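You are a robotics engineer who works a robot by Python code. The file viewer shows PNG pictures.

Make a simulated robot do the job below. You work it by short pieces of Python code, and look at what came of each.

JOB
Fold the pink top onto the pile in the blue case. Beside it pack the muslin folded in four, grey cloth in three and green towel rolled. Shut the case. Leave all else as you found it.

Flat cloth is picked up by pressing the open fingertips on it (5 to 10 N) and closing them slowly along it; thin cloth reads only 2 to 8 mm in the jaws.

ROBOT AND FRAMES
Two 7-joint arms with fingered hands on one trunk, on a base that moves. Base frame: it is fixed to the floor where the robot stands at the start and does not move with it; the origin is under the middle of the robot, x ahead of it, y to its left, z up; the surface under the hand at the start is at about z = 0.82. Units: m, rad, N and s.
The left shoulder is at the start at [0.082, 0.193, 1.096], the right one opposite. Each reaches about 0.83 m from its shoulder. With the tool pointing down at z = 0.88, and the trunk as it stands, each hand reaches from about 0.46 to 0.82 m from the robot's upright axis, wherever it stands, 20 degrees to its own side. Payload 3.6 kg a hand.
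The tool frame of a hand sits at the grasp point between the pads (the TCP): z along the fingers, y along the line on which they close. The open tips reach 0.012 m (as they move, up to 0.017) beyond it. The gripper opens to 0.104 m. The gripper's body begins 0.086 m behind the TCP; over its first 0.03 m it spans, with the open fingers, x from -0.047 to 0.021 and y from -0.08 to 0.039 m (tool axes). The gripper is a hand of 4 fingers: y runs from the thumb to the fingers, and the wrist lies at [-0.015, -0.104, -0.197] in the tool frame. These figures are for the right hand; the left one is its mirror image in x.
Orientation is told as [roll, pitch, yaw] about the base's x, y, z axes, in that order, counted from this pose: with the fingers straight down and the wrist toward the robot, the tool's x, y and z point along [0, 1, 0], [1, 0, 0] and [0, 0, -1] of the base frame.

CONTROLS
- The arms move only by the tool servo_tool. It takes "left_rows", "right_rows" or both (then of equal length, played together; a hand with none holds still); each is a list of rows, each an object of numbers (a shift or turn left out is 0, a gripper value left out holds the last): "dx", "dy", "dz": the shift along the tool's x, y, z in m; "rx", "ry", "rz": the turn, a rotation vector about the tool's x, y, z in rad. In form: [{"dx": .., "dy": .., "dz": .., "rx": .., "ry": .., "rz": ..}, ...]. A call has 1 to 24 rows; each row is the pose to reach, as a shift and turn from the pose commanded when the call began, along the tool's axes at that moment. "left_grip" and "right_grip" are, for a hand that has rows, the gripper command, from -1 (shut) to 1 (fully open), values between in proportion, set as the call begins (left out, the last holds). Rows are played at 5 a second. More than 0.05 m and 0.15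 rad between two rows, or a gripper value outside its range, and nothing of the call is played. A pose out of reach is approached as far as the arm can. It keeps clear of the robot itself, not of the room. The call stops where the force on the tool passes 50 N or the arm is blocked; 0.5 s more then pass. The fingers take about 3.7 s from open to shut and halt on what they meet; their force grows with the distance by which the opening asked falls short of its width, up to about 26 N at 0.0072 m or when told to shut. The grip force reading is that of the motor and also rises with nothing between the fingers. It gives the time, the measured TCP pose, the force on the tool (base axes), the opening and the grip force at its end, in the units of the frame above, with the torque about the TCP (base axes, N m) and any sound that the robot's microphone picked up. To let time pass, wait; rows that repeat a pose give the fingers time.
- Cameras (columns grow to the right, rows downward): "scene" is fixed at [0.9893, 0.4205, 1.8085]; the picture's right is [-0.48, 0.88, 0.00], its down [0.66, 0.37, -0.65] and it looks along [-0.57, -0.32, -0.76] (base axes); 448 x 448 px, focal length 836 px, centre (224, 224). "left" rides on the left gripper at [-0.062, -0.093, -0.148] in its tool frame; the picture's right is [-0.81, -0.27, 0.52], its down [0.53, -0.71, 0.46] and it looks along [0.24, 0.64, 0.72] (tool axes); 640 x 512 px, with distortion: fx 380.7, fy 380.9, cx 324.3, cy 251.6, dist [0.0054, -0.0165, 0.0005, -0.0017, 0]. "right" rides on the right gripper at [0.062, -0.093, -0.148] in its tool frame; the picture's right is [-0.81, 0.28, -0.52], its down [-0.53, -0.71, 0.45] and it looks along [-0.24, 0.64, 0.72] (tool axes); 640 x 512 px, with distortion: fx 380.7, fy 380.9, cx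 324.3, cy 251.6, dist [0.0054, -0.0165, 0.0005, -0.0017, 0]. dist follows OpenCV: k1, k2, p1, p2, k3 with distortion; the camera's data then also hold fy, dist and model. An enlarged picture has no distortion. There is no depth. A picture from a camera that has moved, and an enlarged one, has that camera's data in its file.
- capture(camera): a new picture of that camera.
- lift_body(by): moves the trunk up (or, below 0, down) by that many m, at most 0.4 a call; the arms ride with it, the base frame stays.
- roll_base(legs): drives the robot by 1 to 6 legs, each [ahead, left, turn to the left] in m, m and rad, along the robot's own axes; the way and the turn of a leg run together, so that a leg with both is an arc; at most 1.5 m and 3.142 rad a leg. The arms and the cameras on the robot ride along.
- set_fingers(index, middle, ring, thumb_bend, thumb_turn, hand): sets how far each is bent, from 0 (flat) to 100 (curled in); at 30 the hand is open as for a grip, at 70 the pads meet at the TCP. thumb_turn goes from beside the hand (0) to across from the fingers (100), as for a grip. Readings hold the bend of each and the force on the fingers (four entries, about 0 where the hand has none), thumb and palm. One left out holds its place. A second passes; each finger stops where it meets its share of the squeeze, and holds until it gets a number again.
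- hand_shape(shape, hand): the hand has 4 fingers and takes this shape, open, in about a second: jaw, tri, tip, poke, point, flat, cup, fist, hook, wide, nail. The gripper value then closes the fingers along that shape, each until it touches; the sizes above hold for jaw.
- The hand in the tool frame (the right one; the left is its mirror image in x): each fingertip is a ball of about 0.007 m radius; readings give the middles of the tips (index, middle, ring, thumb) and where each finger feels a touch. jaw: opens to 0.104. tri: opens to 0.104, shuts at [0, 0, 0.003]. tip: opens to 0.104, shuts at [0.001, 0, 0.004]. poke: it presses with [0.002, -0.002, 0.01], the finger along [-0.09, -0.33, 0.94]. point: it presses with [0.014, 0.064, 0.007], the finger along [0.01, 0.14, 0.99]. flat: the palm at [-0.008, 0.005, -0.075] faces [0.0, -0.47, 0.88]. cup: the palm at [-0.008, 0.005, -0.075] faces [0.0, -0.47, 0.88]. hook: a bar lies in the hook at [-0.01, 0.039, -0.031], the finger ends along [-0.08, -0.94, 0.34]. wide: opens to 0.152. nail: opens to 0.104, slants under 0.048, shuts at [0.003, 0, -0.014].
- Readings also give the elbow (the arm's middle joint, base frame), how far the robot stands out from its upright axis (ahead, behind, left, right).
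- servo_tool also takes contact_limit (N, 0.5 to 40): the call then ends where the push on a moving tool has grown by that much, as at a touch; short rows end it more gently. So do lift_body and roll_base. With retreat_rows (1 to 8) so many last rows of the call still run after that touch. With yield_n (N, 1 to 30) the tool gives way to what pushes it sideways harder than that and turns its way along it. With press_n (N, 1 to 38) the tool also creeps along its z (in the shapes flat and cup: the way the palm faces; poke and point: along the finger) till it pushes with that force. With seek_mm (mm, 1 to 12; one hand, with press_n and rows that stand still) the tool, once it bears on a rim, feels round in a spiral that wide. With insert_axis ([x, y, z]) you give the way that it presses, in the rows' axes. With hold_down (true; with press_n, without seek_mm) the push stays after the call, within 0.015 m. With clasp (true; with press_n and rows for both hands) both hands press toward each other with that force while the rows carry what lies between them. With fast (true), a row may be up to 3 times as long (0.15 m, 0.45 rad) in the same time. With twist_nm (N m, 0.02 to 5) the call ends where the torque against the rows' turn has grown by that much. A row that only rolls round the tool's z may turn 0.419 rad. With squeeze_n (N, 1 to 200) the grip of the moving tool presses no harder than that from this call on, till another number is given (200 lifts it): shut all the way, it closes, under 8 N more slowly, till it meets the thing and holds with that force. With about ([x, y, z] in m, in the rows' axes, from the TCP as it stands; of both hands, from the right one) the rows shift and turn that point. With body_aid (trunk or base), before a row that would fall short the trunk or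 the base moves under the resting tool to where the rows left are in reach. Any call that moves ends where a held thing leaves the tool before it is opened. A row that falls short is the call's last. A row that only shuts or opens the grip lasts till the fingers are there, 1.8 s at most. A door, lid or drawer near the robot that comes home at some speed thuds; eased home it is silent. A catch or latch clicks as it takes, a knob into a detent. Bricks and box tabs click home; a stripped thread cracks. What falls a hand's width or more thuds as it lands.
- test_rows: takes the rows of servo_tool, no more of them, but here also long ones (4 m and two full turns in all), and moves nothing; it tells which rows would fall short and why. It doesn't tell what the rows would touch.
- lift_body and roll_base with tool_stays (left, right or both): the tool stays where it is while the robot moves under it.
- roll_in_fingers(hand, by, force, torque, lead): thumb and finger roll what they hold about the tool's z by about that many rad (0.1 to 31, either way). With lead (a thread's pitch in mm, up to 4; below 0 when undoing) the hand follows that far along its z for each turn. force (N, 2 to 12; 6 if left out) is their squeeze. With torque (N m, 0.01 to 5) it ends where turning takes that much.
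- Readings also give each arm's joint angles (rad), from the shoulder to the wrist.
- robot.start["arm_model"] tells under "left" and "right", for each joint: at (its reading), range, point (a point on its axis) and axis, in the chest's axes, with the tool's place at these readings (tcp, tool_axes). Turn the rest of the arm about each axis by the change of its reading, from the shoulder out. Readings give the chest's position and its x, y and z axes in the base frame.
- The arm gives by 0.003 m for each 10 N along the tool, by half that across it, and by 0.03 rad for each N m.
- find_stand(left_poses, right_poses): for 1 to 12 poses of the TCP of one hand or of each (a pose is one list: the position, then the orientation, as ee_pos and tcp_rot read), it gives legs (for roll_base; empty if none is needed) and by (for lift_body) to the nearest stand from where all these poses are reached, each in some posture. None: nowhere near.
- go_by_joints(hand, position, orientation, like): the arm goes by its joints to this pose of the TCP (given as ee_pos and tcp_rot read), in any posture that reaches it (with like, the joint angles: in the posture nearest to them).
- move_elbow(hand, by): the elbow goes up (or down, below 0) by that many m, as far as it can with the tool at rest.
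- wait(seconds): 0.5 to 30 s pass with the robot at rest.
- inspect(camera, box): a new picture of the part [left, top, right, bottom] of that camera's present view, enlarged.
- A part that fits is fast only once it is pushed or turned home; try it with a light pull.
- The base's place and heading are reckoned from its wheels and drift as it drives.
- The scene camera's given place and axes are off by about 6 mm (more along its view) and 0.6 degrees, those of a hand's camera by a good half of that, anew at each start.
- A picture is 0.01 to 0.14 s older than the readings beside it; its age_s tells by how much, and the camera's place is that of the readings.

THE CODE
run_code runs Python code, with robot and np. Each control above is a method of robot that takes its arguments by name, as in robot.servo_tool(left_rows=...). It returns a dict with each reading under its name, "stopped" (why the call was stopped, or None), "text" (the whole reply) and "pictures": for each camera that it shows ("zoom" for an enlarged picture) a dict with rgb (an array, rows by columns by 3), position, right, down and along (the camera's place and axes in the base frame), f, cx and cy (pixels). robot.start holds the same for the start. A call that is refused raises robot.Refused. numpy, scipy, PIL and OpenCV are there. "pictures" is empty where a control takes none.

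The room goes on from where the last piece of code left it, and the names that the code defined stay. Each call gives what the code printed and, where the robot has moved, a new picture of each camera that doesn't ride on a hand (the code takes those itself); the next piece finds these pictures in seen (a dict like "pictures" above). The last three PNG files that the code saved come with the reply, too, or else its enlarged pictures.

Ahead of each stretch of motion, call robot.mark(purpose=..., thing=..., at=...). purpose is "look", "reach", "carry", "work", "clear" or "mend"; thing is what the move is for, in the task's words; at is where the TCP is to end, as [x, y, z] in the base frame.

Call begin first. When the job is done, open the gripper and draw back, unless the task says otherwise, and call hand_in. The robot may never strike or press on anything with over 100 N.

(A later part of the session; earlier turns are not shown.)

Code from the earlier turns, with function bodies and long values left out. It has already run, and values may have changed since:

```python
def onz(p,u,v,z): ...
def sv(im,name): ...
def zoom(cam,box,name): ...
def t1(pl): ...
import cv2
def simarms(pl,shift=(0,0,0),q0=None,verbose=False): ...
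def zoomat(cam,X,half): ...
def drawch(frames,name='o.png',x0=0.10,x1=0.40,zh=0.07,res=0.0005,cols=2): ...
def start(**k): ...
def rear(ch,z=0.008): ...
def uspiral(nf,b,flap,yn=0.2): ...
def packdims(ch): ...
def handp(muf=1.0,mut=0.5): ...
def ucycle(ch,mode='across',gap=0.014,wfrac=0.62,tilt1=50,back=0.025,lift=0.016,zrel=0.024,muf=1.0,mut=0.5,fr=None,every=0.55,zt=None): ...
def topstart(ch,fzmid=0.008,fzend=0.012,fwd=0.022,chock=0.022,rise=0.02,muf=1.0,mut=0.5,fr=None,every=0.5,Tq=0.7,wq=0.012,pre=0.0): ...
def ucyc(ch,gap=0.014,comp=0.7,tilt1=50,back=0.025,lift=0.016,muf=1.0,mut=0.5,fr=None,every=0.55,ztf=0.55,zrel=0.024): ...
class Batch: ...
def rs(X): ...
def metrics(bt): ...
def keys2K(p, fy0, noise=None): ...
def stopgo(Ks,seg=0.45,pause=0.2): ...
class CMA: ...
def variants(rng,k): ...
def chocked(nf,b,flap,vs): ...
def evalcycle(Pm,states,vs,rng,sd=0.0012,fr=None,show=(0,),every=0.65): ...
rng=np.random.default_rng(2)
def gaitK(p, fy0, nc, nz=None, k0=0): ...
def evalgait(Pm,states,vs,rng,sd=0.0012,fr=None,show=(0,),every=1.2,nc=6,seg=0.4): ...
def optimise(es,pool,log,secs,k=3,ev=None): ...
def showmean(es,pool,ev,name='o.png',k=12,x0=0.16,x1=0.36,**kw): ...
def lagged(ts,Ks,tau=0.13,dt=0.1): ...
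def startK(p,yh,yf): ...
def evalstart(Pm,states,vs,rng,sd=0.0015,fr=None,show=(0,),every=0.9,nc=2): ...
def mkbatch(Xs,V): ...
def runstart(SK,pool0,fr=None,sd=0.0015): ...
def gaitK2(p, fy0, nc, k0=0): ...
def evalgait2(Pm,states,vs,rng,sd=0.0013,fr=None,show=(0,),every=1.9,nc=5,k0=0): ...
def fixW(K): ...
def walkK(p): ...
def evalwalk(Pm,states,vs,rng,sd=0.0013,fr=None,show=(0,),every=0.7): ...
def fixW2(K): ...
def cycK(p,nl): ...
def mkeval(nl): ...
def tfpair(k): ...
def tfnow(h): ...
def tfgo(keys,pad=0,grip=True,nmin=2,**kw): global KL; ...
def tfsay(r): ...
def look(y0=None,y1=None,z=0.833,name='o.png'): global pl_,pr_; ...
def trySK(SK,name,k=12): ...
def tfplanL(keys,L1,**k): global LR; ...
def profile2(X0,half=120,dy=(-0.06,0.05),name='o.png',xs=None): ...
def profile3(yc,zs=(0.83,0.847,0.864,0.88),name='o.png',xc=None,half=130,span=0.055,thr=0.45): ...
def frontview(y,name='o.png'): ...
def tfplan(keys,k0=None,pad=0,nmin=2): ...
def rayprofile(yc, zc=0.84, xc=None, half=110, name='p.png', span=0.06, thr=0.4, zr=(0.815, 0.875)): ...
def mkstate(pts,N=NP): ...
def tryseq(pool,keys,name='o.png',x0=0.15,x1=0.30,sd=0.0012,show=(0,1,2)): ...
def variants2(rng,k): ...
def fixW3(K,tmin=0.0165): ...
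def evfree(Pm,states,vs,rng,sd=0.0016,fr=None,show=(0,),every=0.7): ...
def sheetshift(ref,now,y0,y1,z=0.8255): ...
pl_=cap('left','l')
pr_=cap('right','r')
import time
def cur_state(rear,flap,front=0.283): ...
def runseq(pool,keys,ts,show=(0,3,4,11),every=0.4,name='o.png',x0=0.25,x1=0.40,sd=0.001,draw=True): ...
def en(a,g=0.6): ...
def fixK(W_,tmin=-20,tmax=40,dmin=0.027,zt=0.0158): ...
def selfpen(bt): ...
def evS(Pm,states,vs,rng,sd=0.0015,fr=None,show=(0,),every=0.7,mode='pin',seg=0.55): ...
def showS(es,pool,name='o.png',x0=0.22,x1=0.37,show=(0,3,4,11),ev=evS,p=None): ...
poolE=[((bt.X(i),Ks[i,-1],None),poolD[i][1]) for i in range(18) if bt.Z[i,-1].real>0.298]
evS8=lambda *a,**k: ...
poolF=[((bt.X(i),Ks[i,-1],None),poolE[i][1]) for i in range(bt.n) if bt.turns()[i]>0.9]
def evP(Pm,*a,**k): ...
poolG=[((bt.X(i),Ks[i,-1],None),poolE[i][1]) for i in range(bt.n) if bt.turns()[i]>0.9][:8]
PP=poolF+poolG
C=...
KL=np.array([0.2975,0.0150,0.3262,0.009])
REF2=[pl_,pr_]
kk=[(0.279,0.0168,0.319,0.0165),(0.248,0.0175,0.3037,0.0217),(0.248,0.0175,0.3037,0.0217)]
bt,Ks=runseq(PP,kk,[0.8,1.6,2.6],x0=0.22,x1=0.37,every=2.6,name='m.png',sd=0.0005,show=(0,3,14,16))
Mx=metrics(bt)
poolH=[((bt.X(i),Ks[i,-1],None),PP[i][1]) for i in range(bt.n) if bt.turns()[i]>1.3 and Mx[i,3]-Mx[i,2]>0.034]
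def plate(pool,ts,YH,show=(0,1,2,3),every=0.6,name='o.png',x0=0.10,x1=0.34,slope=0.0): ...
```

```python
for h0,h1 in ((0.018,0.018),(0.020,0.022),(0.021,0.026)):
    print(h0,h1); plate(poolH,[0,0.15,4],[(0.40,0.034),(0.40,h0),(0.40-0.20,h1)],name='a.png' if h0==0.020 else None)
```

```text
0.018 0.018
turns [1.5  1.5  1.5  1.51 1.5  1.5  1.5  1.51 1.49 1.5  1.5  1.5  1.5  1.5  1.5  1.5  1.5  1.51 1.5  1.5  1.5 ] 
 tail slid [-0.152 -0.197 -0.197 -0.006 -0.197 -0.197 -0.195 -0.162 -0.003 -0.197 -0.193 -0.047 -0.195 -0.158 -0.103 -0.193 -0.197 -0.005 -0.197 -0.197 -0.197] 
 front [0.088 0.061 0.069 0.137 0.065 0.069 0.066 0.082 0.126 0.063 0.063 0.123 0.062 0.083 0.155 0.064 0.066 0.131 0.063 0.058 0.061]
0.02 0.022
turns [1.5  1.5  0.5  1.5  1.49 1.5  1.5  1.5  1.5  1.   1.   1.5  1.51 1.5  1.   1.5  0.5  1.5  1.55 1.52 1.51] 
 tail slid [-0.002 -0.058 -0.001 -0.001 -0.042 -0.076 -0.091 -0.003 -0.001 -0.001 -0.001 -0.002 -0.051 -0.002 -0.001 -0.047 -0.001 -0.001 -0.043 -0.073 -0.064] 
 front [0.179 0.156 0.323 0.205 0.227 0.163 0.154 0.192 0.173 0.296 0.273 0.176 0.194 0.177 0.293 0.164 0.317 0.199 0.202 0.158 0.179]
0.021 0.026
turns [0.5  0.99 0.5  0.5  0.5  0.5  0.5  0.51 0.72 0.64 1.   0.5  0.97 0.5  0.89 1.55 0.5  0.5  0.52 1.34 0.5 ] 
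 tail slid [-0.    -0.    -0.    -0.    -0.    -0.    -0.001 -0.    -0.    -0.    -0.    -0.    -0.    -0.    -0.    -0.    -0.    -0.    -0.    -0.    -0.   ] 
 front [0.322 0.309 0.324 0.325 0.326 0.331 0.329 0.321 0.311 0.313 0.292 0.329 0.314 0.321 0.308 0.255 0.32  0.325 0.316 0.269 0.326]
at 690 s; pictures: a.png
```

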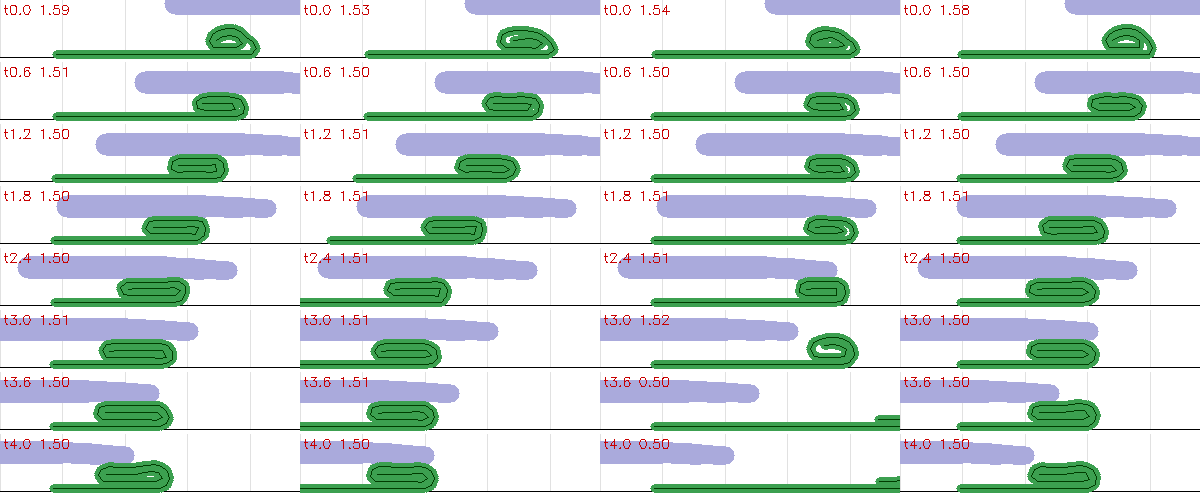

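```python
def mkev(fixd,seg=0.75,mind=None):
    def fx(p):
        W_=np.reshape(p,(-1,4)).copy()
        for i,d in fixd.items():
            q=W_[i]; c=(q[0]+q[2])/2+1j*(q[1]+q[3])/2; D=(q[2]-q[0])+1j*(q[3]-q[1]); D=D/abs(D)*(d if d>0 else max(abs(D),-d))/2
            W_[i]=[(c-D).real,(c-D).imag,(c+D).real,(c+D).imag]
        return W_.ravel()
    def ev(Pm,*a,**k): return evS([fx(p) for p in Pm],*a,seg=seg,**k)
    ev.fx=fx; return ev
evA=mkev({0:-0.055,1:0.035,2:-0.045,3:-0.055})
x0a=np.array([(0.248,0.0175,0.313,0.009),(0.270,0.0165,0.304,0.009),(0.25,0.0165,0.293,0.02),(0.222,0.017,0.278,0.026)]).ravel()
evB=mkev({0:-0.055,1:-0.055,2:-0.055,3:-0.055})
x0b=np.array([(0.245,0.0175,0.306,0.010),(0.235,0.0165,0.295,0.012),(0.22,0.0165,0.28,0.022),(0.21,0.017,0.268,0.028)]).ravel()
esA=CMA(x0a,np.tile([0.004,0.002,0.004,0.003],4),20,1); esB=CMA(x0b,np.tile([0.004,0.002,0.004,0.003],4),20,2); lgA=[]; lgB=[]
t0=time.time(); optimise(esA,poolH,lgA,140,5,evA); optimise(esB,poolH,lgB,120,5,evB); print(time.time()-t0)
showS(esA,poolH,'a.png',ev=evA,p=evA.fx(esA.mean()),x0=0.19,x1=0.34); showS(esB,poolH,'b.png',ev=evB,p=evB.fx(esB.mean()),x0=0.19,x1=0.34);
```

```text
26 0.91 [(3.78, 4.1), (4.05, 4.19), (4.08, 4.28), (4.09, 4.22), (3.98, 4.17), (4.09, 4.29), (4.13, 4.21), (4.11, 4.24)]
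23 0.7 [(3.98, 4.06), (3.9, 4.05), (3.99, 4.17), (3.79, 3.93), (3.9, 3.97), (4.07, 4.35), (3.76, 3.83), (3.72, 3.82)]
268.994512796402
[[0.2581 0.0232 0.3107 0.0078]
 [0.2689 0.0161 0.3039 0.0184]
 [0.2521 0.0178 0.2969 0.0221]
 [0.2244 0.0158 0.2776 0.0304]]
N [1.62 2.03 2.01 1.62 2.02 2.03 2.07 1.98 1.63 1.76 1.65 1.97 2.04 1.98 1.76 1.8  1.89 2.02 1.81 1.77 2.03]
pot [2.34 2.69 2.89 2.3  2.78 2.7  2.77 2.72 2.5  2.45 2.36 2.7  2.63 2.79 2.45 2.45 2.7  2.78 2.52 2.39 2.69]
front [0.242 0.245 0.249 0.244 0.248 0.246 0.248 0.247 0.248 0.246 0.24  0.248 0.244 0.251 0.245 0.245 0.248 0.25  0.246 0.244 0.246]
rear [0.286 0.284 0.282 0.288 0.284 0.284 0.285 0.284 0.286 0.285 0.283 0.286 0.284 0.287 0.285 0.287 0.284 0.286 0.284 0.285 0.284]
[[0.249  0.0207 0.3135 0.0078]
 [0.2347 0.0158 0.2983 0.0142]
 [0.2295 0.0158 0.2883 0.0206]
 [0.2007 0.0162 0.2715 0.0281]]
N [1.94 1.87 2.03 1.62 2.   2.04 2.03 2.01 1.62 1.84 1.64 1.61 1.96 1.91 1.85 1.79 1.91 1.61 1.85 1.77 1.92]
pot [2.71 2.59 2.89 2.25 2.78 2.76 2.73 2.71 2.49 2.52 2.34 2.28 2.59 2.66 2.53 2.5  2.75 2.24 2.55 2.38 2.59]
front [0.241 0.237 0.24  0.233 0.242 0.237 0.24  0.24  0.24  0.237 0.233 0.232 0.239 0.241 0.238 0.239 0.241 0.232 0.237 0.235 0.236]
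rear [0.279 0.276 0.274 0.277 0.278 0.273 0.276 0.278 0.278 0.277 0.277 0.276 0.279 0.28  0.278 0.278 0.278 0.276 0.276 0.277 0.274]
at 690 s; pictures: a.png, b.png
```

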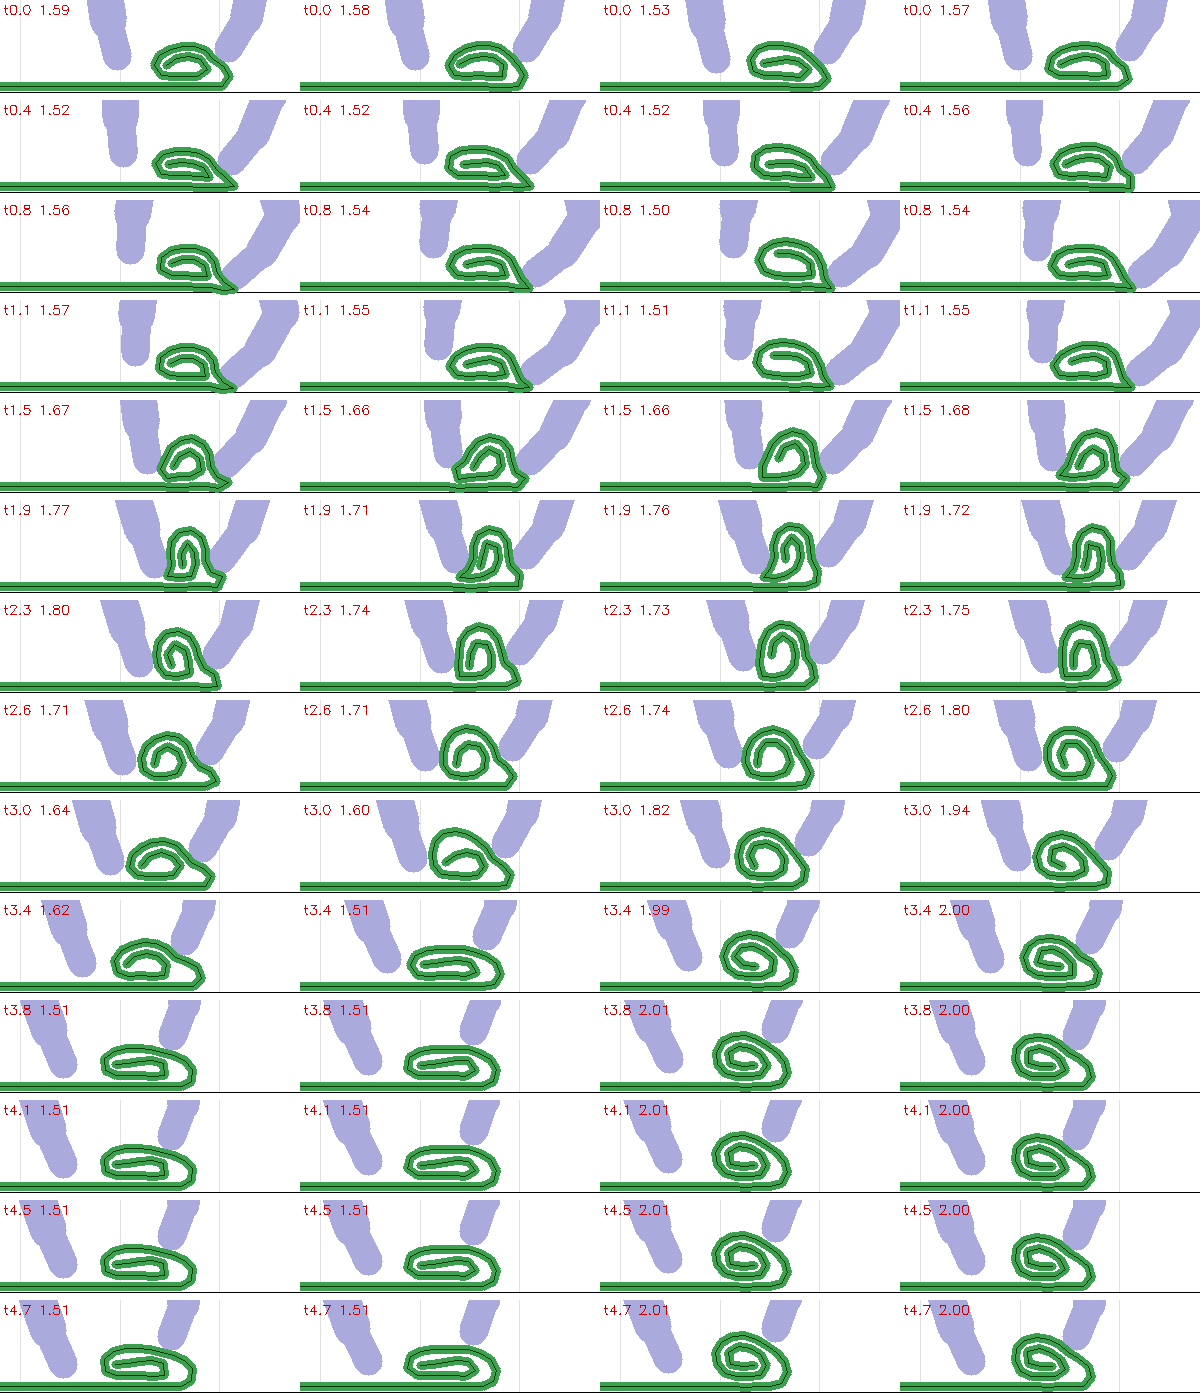

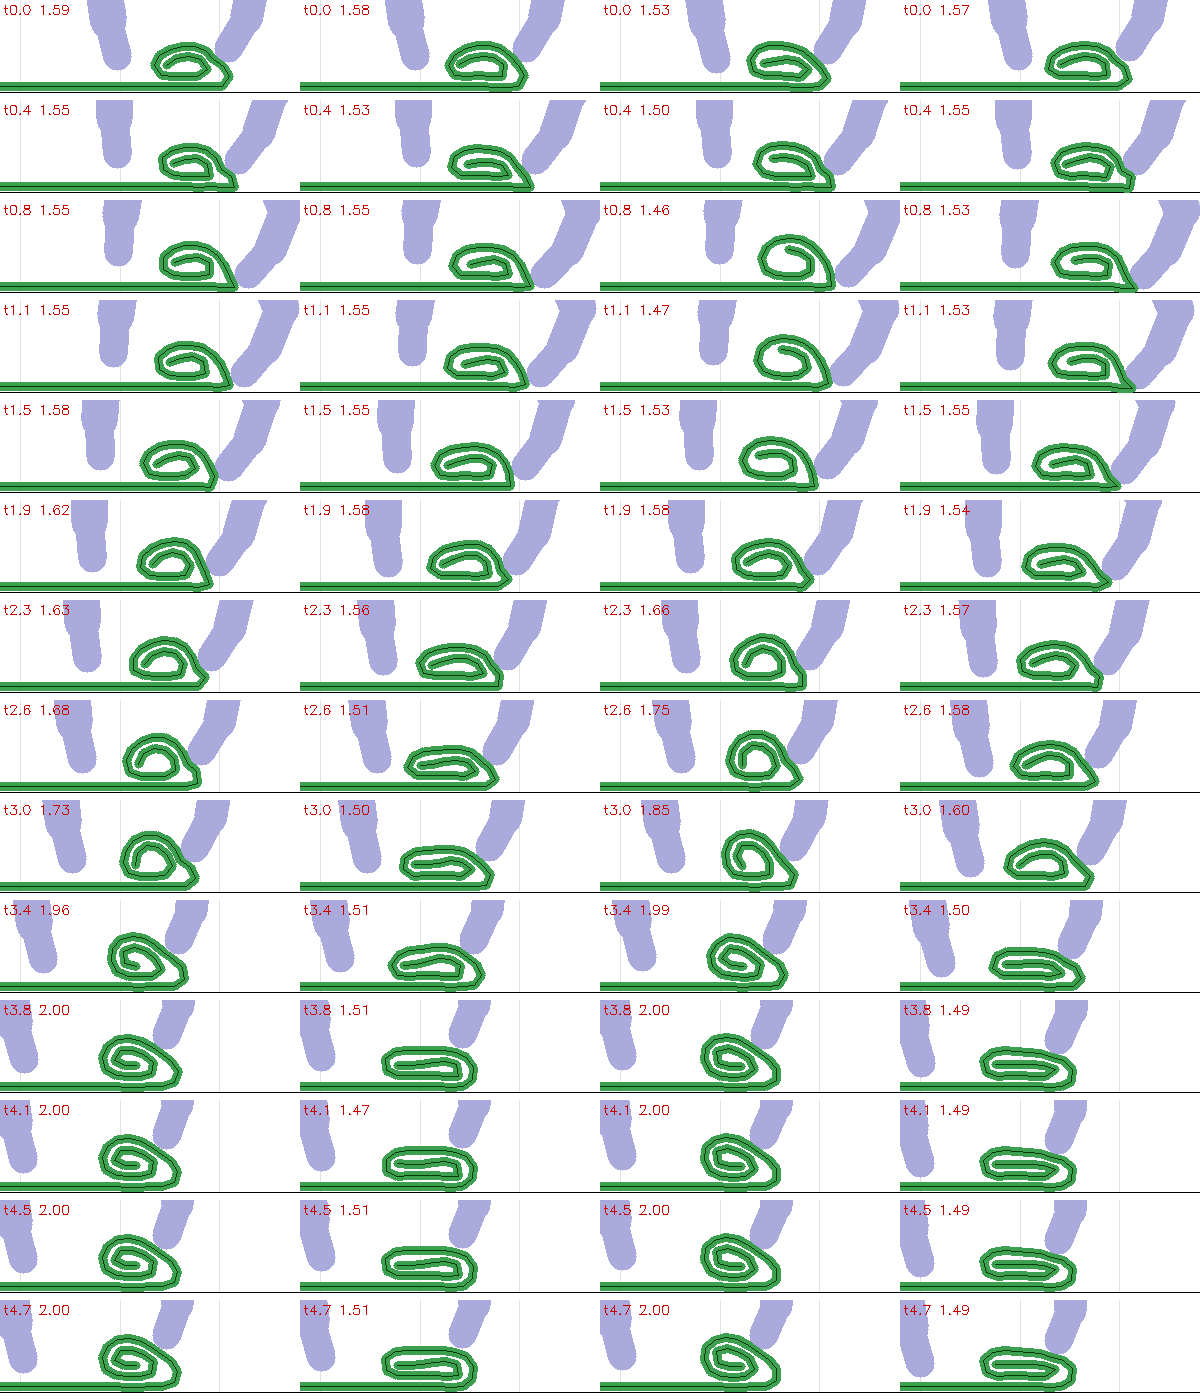

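```python
REF2=[pl_,pr_]
r=tfgo([(0.248,0.020,0.311,0.018),(0.251,0.020,0.315,0.008),(0.234,0.0175,0.299,0.0095)],pad=0)
look(z=0.84,name='a.png')
sv(np.hstack([pl_['rgb'],pr_['rgb']]),'raw.png')
pts=rayprofile(0.275,0.845)
print(sheetshift(REF2,[pl_,pr_],0.195,0.23))
```

```text
t=691.4 stop=None
  left [0.2346 0.0184 0.2987 0.0102] tilt -6 F [0.0, 0.3, 0.8] w 0.0504 gf 0.1
  right [0.234  0.0167 0.2983 0.0088] tilt -6 F [0.0, 0.5, 0.6] w 0.0495 gf 0.0
[(0.82, np.float64(-0.0008), np.float64(-0.0188)), (0.88, np.float64(0.0), np.float64(-0.0172))]
at 691 s; pictures: scene, a.png, raw.png, p.png
```

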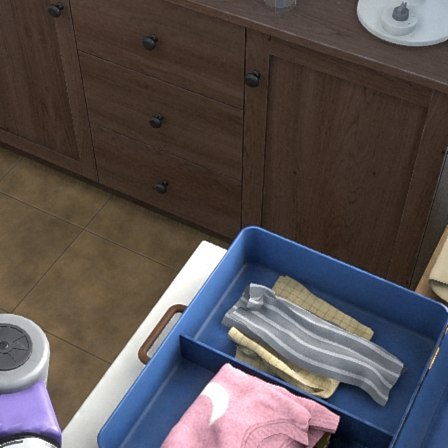

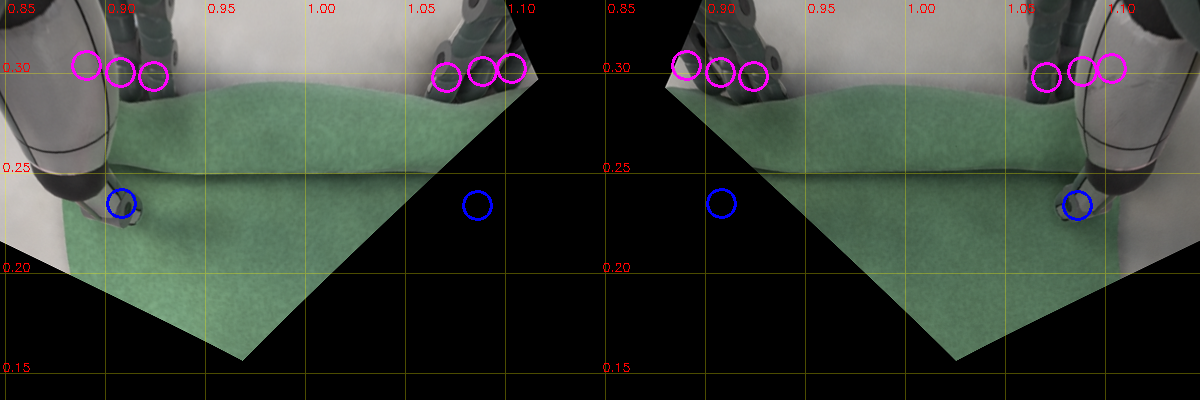

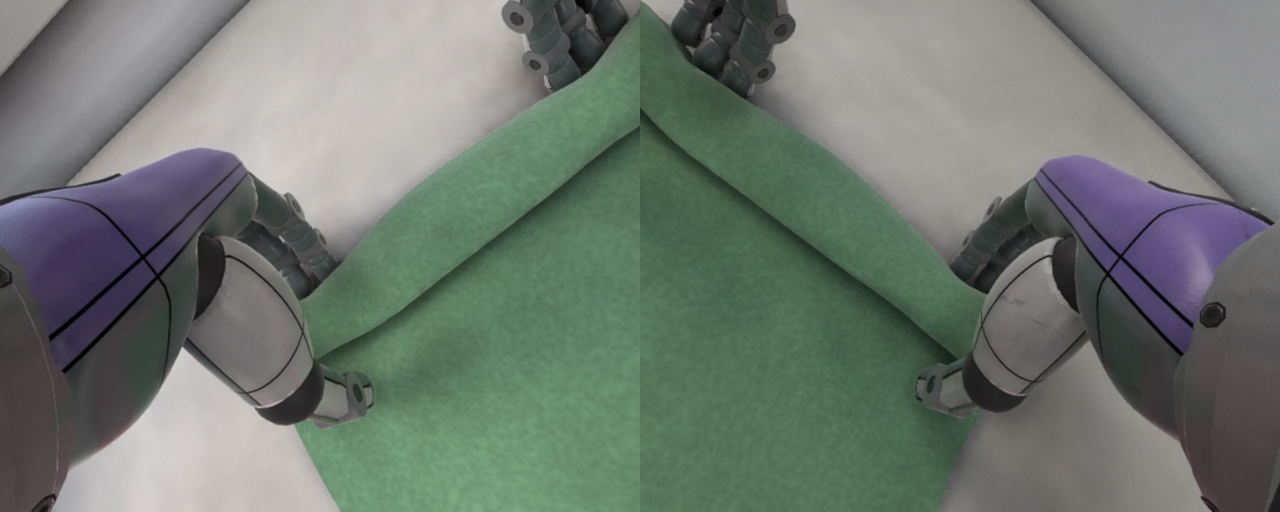

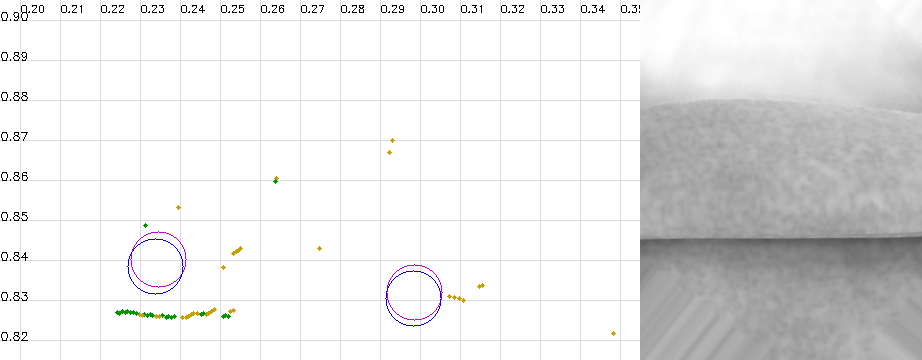

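```python
kk=[(0.248,0.020,0.311,0.018),(0.251,0.020,0.315,0.008),(0.234,0.0175,0.2985,0.0095),(0.234,0.0175,0.2985,0.0095)]
for MUT in (0.3,0.2):
    bt,Ks=runseq(poolH,kk,[0.4,0.8,1.2,2.0],x0=0.2,x1=0.35,every=1.0,name='m.png',sd=0.0005,show=(0,3,14,16))
    print('tail',np.round(bt.Z[:,0].real-np.array([p[0][0][0,0] for p in poolH]),3), np.round(bt.Z[:,0].real,3))
```

```text
turns [1.47 1.47 1.47 1.54 1.43 1.5  1.45 1.39 1.48 1.09 1.09 1.53 1.5  1.48 1.39 1.25 1.34 1.55 1.3  1.45 1.28]
front [0.261 0.254 0.26  0.256 0.258 0.256 0.257 0.258 0.261 0.249 0.249 0.256 0.254 0.255 0.253 0.253 0.259 0.253 0.256 0.25  0.256]
rear [0.296 0.295 0.294 0.292 0.293 0.292 0.29  0.291 0.295 0.29  0.291 0.295 0.295 0.292 0.291 0.292 0.294 0.291 0.292 0.291 0.291]
hem [0.272 0.272 0.272 0.262 0.275 0.267 0.272 0.277 0.271 0.285 0.285 0.263 0.267 0.269 0.277 0.283 0.281 0.262 0.283 0.273 0.284]
tail [-0.017 -0.015 -0.018 -0.019 -0.019 -0.02  -0.022 -0.02  -0.015 -0.028 -0.022 -0.015 -0.016 -0.015 -0.015 -0.022 -0.018 -0.015 -0.019 -0.015 -0.025] [0.128 0.139 0.127 0.131 0.131 0.136 0.135 0.129 0.128 0.123 0.125 0.14  0.145 0.13  0.135 0.13  0.126 0.135 0.131 0.142 0.131]
turns [1.48 1.46 1.46 1.54 1.2  1.49 1.33 1.2  1.48 1.03 1.02 1.54 1.51 1.48 1.09 1.01 1.03 1.55 1.09 1.26 1.38]
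front [0.255 0.254 0.261 0.253 0.256 0.253 0.258 0.255 0.259 0.248 0.246 0.255 0.249 0.254 0.248 0.245 0.249 0.253 0.249 0.249 0.255]
rear [0.29  0.294 0.294 0.291 0.291 0.289 0.291 0.291 0.294 0.29  0.289 0.295 0.289 0.291 0.29  0.29  0.288 0.291 0.289 0.29  0.29 ]
hem [0.266 0.272 0.273 0.26  0.286 0.267 0.281 0.285 0.269 0.285 0.284 0.263 0.263 0.269 0.285 0.285 0.283 0.261 0.283 0.284 0.278]
tail [-0.023 -0.017 -0.018 -0.021 -0.028 -0.025 -0.027 -0.029 -0.017 -0.028 -0.024 -0.016 -0.021 -0.016 -0.027 -0.029 -0.031 -0.015 -0.03  -0.022 -0.02 ] [0.122 0.137 0.126 0.129 0.122 0.132 0.13  0.121 0.126 0.123 0.122 0.139 0.14  0.129 0.123 0.123 0.113 0.135 0.12  0.135 0.135]
at 691 s; pictures: m.png
```

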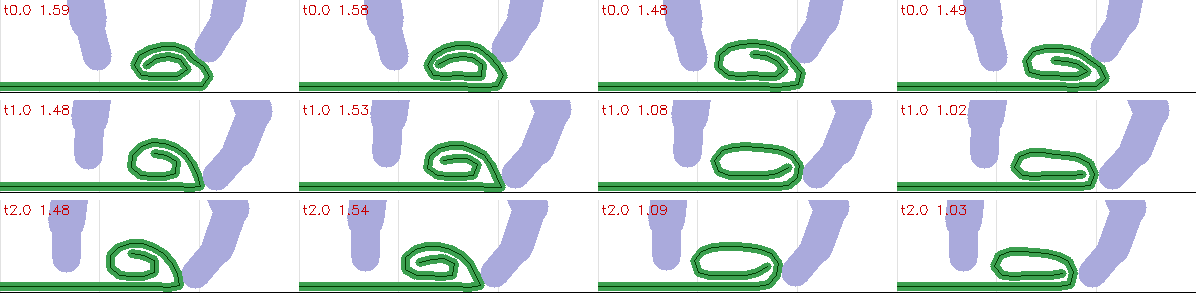

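```python
MUT=0.3
bt,Ks=runseq(poolH,kk,[0.4,0.8,1.2,2.0],draw=False,sd=0.0005); Mx=metrics(bt)
poolI=[((bt.X(i),Ks[i,-1],None),poolH[i][1]) for i in range(bt.n) if Mx[i,2]<0.2585]; print(len(poolI),np.round([bt.turns()[i] for i in range(bt.n) if Mx[i,2]<0.2585],2))
evA=mkev({0:0.034,1:0.034,2:-0.048,3:-0.052})
x0a=np.array([(0.266,0.0175,0.299,0.010),(0.248,0.0165,0.274,0.038),(0.222,0.0165,0.268,0.032),(0.21,0.017,0.262,0.026)]).ravel()
evB=mkev({0:0.034,1:-0.042,2:-0.048,3:-0.052})
x0b=np.array([(0.268,0.0165,0.301,0.010),(0.250,0.0165,0.292,0.018),(0.225,0.0165,0.278,0.024),(0.21,0.017,0.264,0.028)]).ravel()
esA=CMA(x0a,np.tile([0.004,0.002,0.004,0.003],4),20,1); esB=CMA(x0b,np.tile([0.004,0.002,0.004,0.003],4),20,2); lgA=[]; lgB=[]
t0=time.time(); optimise(esA,poolI,lgA,150,5,evA); optimise(esB,poolI,lgB,130,5,evB); print(time.time()-t0)
showS(esA,poolI,'a.png',ev=evA,p=evA.fx(esA.mean()),x0=0.18,x1=0.33,show=(0,3,5,10)); showS(esB,poolI,'b.png',ev=evB,p=evB.fx(esB.mean()),x0=0.18,x1=0.33,show=(0,3,5,10));
```

```text
turns [1.47 1.47 1.47 1.54 1.43 1.5  1.45 1.44 1.48 1.08 1.06 1.53 1.5  1.48 1.41 1.46 1.35 1.55 1.15 1.45 1.28]
front [0.261 0.255 0.261 0.257 0.259 0.257 0.256 0.255 0.261 0.249 0.246 0.257 0.254 0.255 0.252 0.252 0.259 0.253 0.251 0.25  0.255]
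rear [0.296 0.295 0.295 0.294 0.294 0.293 0.29  0.289 0.295 0.29  0.289 0.296 0.295 0.292 0.291 0.293 0.294 0.291 0.291 0.291 0.291]
hem [0.271 0.272 0.272 0.263 0.275 0.267 0.271 0.272 0.271 0.285 0.284 0.265 0.268 0.269 0.276 0.27  0.28  0.261 0.284 0.272 0.284]
16 [1.47 1.54 1.5  1.45 1.44 1.08 1.06 1.53 1.5  1.48 1.41 1.46 1.55 1.15 1.45 1.28]
27 1.3 [(3.85, 4.08), (3.86, 4.06), (3.84, 3.99), (3.8, 4.07), (3.87, 4.05), (3.96, 4.17), (3.86, 3.97), (3.97, 4.17)]
24 1.28 [(3.78, 4.05), (3.92, 4.14), (3.9, 4.07), (3.99, 4.25), (4.16, 4.28), (3.74, 4.07), (3.93, 4.13), (3.89, 4.05)]
283.16911244392395
[[0.242  0.0158 0.2758 0.0111]
 [0.2568 0.0158 0.2889 0.0078]
 [0.225  0.0158 0.2727 0.014 ]
 [0.1997 0.016  0.2501 0.0289]]
N [1.86 1.62 2.01 1.83 1.75 1.81 1.82 1.63 1.92 1.88 1.92 1.94 2.04 1.89 1.9  1.79]
pot [2.62 2.44 2.79 2.61 2.53 2.64 2.63 2.45 2.74 2.77 2.63 2.72 2.79 2.78 2.56 2.58]
front [0.216 0.216 0.215 0.213 0.215 0.216 0.218 0.219 0.216 0.214 0.214 0.214 0.214 0.217 0.213 0.214]
rear [0.251 0.255 0.249 0.246 0.251 0.249 0.253 0.259 0.249 0.248 0.249 0.249 0.25  0.248 0.25  0.247]
[[0.2787 0.0158 0.3113 0.0078]
 [0.2386 0.0231 0.3029 0.0078]
 [0.2347 0.0158 0.2822 0.0217]
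 [0.2037 0.0169 0.2545 0.0278]]
N [1.97 1.61 2.01 2.01 2.03 1.63 1.62 1.62 1.97 1.97 2.03 2.03 1.61 1.62 2.02 2.02]
pot [2.73 2.28 2.73 2.77 2.83 2.33 2.34 2.21 2.61 2.7  2.64 2.81 2.2  2.33 2.71 2.8 ]
front [0.225 0.223 0.223 0.223 0.229 0.22  0.22  0.221 0.221 0.225 0.222 0.224 0.218 0.221 0.221 0.226]
rear [0.261 0.266 0.26  0.258 0.265 0.263 0.263 0.267 0.26  0.263 0.261 0.259 0.265 0.264 0.258 0.26 ]
at 691 s; pictures: a.png, b.png
```

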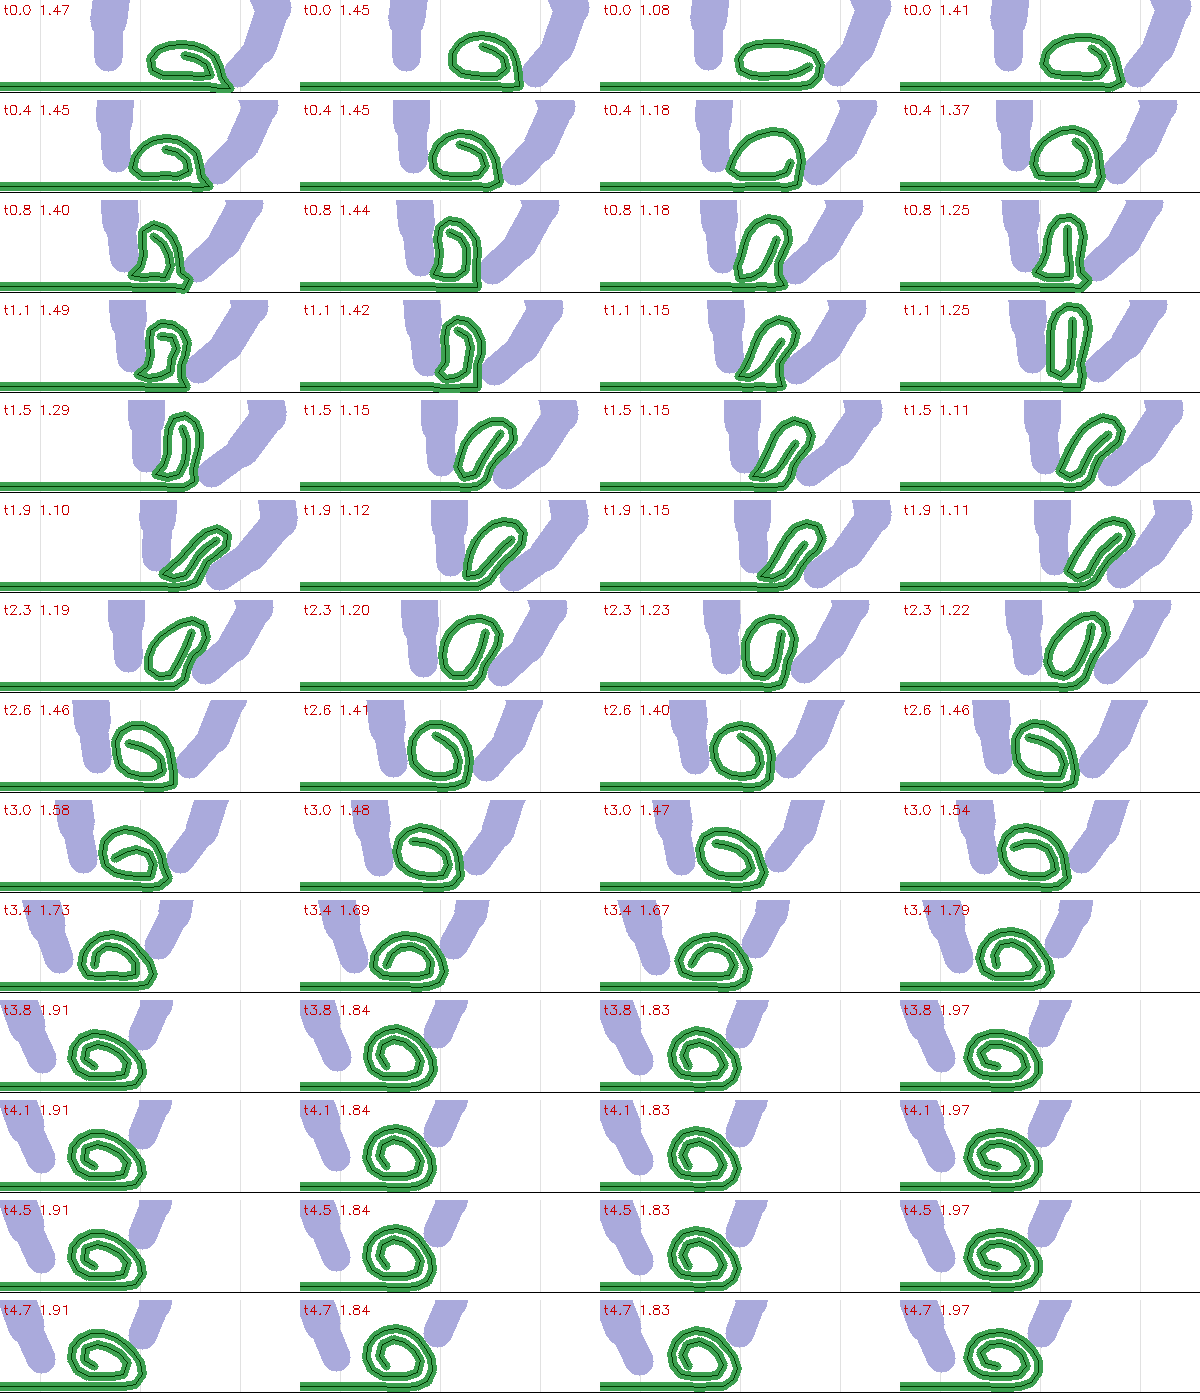

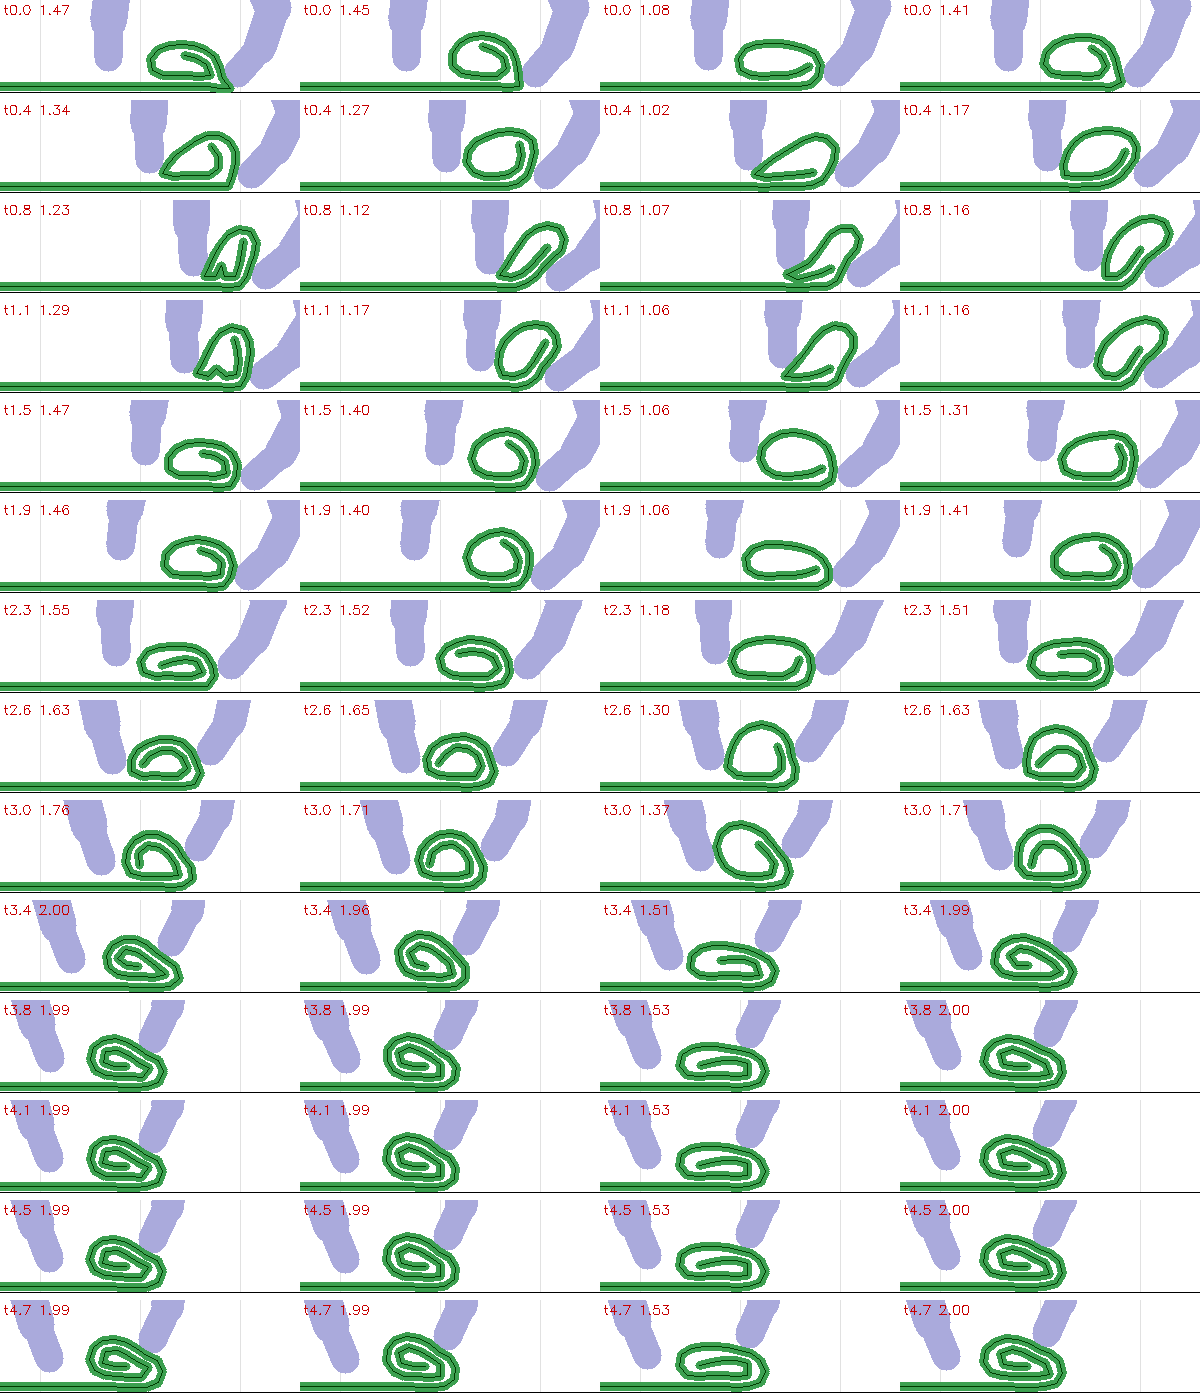

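```python
REF2=[pl_,pr_]
r=tfgo([(0.261,0.0172,0.298,0.0088)],pad=2)
look(z=0.84,name='a.png')
sv(np.hstack([pl_['rgb'],pr_['rgb']]),'raw.png')
pts=rayprofile(0.28,0.845)
print(sheetshift(REF2,[pl_,pr_],0.195,0.23))
```

```text
t=693.3 stop=None
  left [0.2678 0.0172 0.2909 0.0115] tilt -11 F [0.4, -0.2, 0.5] w 0.0150 gf 1.4
  right [0.2686 0.0176 0.293  0.0117] tilt -11 F [0.0, 0.7, 1.1] w 0.0158 gf 1.4
[(0.79, np.float64(0.0008), np.float64(-0.0056)), (0.87, np.float64(0.0), np.float64(-0.0056))]
at 693 s; pictures: scene, a.png, raw.png, p.png
```

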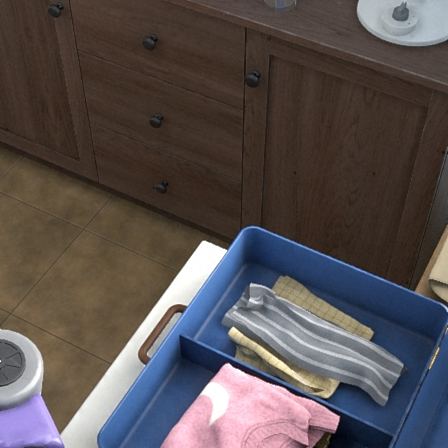

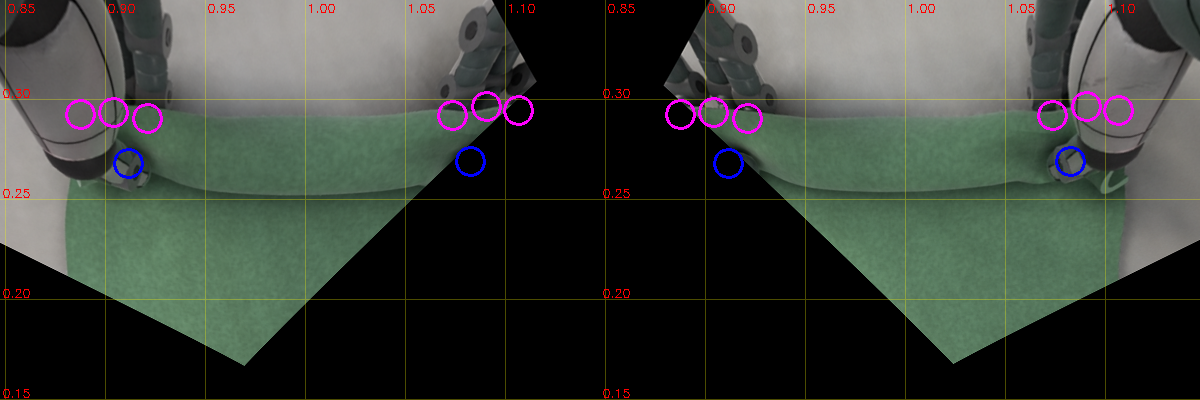

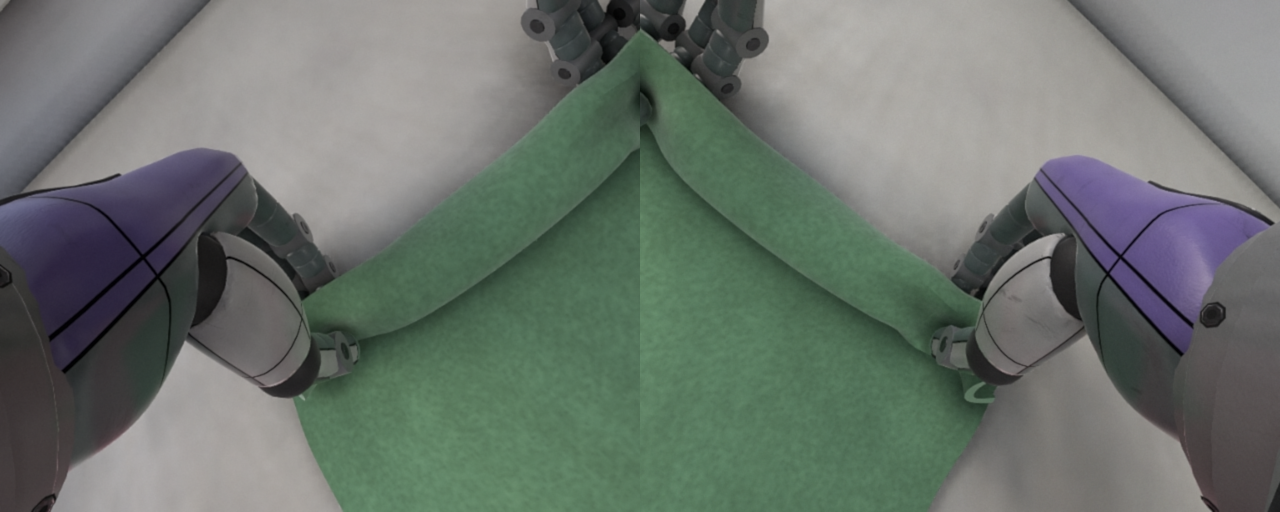

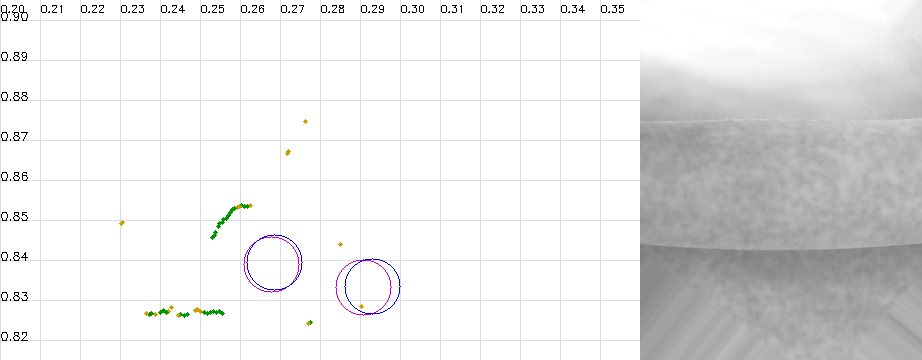

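```python
za=zoomat('left',[0.885,0.265,0.835],55); zb=zoomat('right',[1.105,0.265,0.835],55)
sv(np.hstack([en(za['rgb'],0.7),en(zb['rgb'],0.7)]),'b.png')
```

```text
at 693 s; pictures: b.png
```

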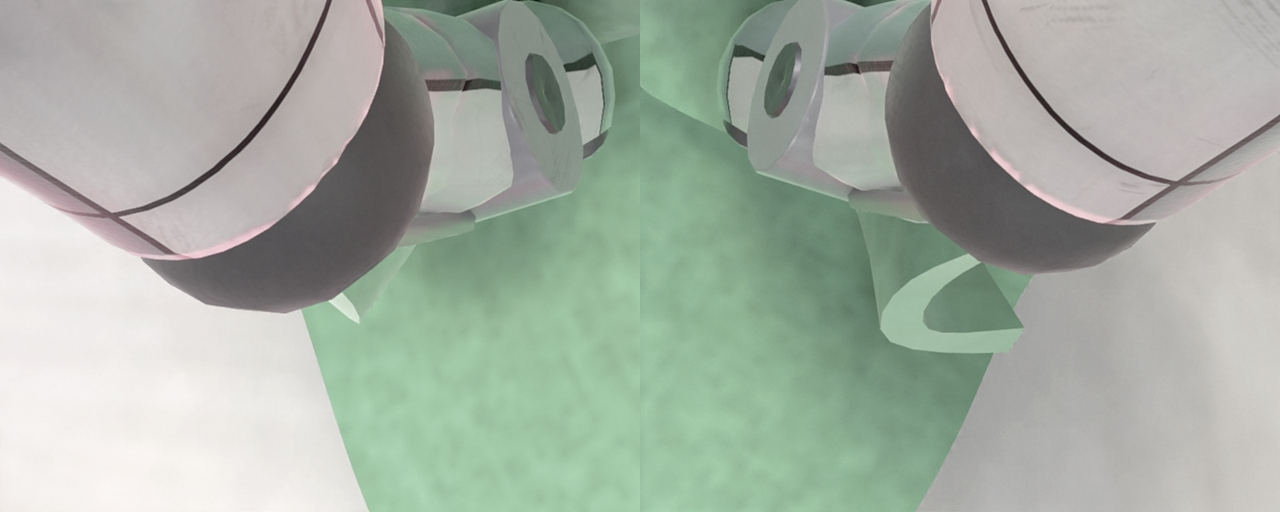

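```python
zb=zoom('right',[318,368,372,422],'z1') if False else None
r_=robot.inspect(camera='right',box=[312,362,376,426]); z_=r_['pictures']['zoom']; im=np.asarray(z_['rgb']).astype(float)
g=im[...,1]; lo,hi=np.percentile(g,2),np.percentile(g,90); out=np.clip((im-lo*0.6)/(hi-lo*0.6),0,1)**0.8*255
sv(cv2.resize(out.astype(np.uint8),None,fx=1.5,fy=1.5),'b.png'); print(im.shape)
for uv in [(324,391),(343,396),(354,396)]:
    print(uv,[np.round(onz(pr_,uv[0],uv[1],z),3) for z in (0.83,0.84)])
```

```text
(512, 640, 3)
(324, 391) [array([1.101, 0.258, 0.83 ]), array([1.097, 0.255, 0.84 ])]
(343, 396) [array([1.11 , 0.262, 0.83 ]), array([1.106, 0.259, 0.84 ])]
(354, 396) [array([1.115, 0.265, 0.83 ]), array([1.111, 0.262, 0.84 ])]
at 693 s; pictures: b.png
```

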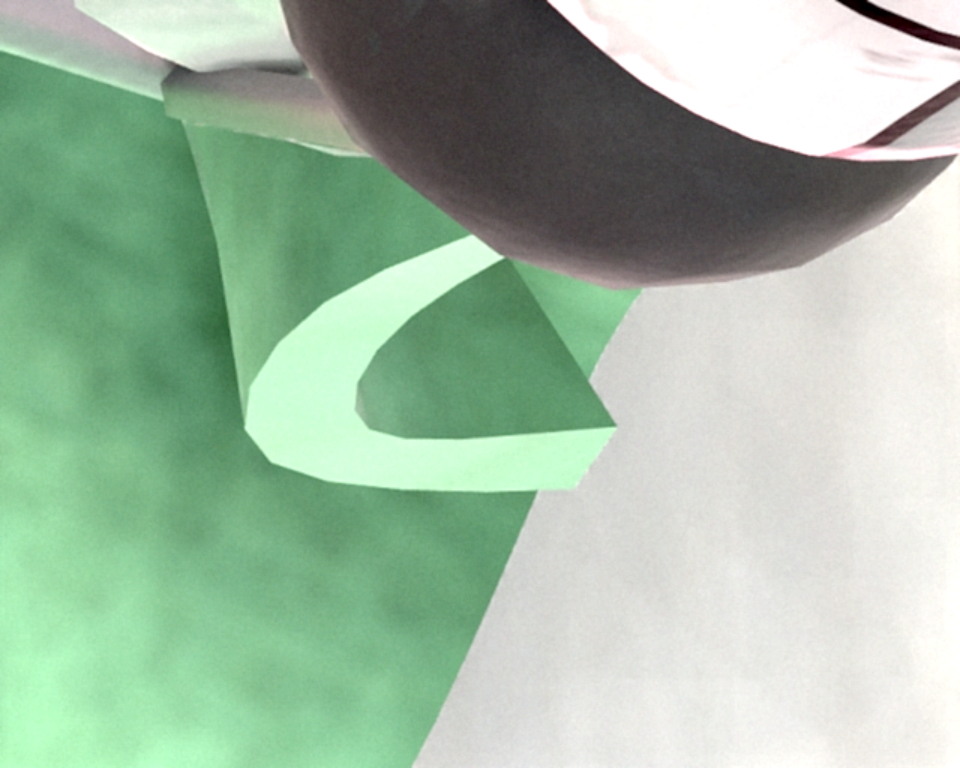

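```python
def pk(yc,zc,tl,d):
    D=d/2*np.exp(1j*np.radians(tl)); return (yc-D.real,zc-D.imag,yc+D.real,zc+D.imag)
print(np.round(pk(0.2795,0.013,-12.8,0.038),4),KL)
keys=[pk(0.281,0.019,5,0.038),pk(0.284,0.023,27,0.038),pk(0.288,0.0245,48,0.038)]
pl,w,k=tfplan(keys); print(t1(pl),len(pl['left'])); simarms(pl)
REF2=[pl_,pr_]
r=tfgo(keys,grip=False,pad=0)
look(z=0.84,name='a.png')
sv(np.hstack([pl_['rgb'],pr_['rgb']]),'raw.png')
pts=rayprofile(0.275,0.845)
print(sheetshift(REF2,[pl_,pr_],0.195,0.23))
```

```text
[0.261  0.0172 0.298  0.0088] [0.261  0.0172 0.298  0.0088]
['every row is in reach'] 9
   left err 0.000 clear[case,tub,table] [0.043 0.468 0.032] elbow end [ 0.63 -0.06  0.95]
   right err 0.000 clear[case,tub,table] [0.413 0.081 0.032] elbow end [ 1.34 -0.1   0.93]
t=696.2 stop=None
  left [0.2782 0.0144 0.296  0.0314] tilt 48 F [-0.7, 0.4, -0.3] w 0.0101 gf 0.6
  right [0.278  0.0157 0.2966 0.0347] tilt 49 F [0.2, 0.9, 1.1] w 0.0147 gf 0.4
[(0.59, np.float64(0.0012), np.float64(-0.0036)), (0.7, np.float64(0.0016), np.float64(0.0012))]
at 696 s; pictures: scene, a.png, raw.png, p.png
```

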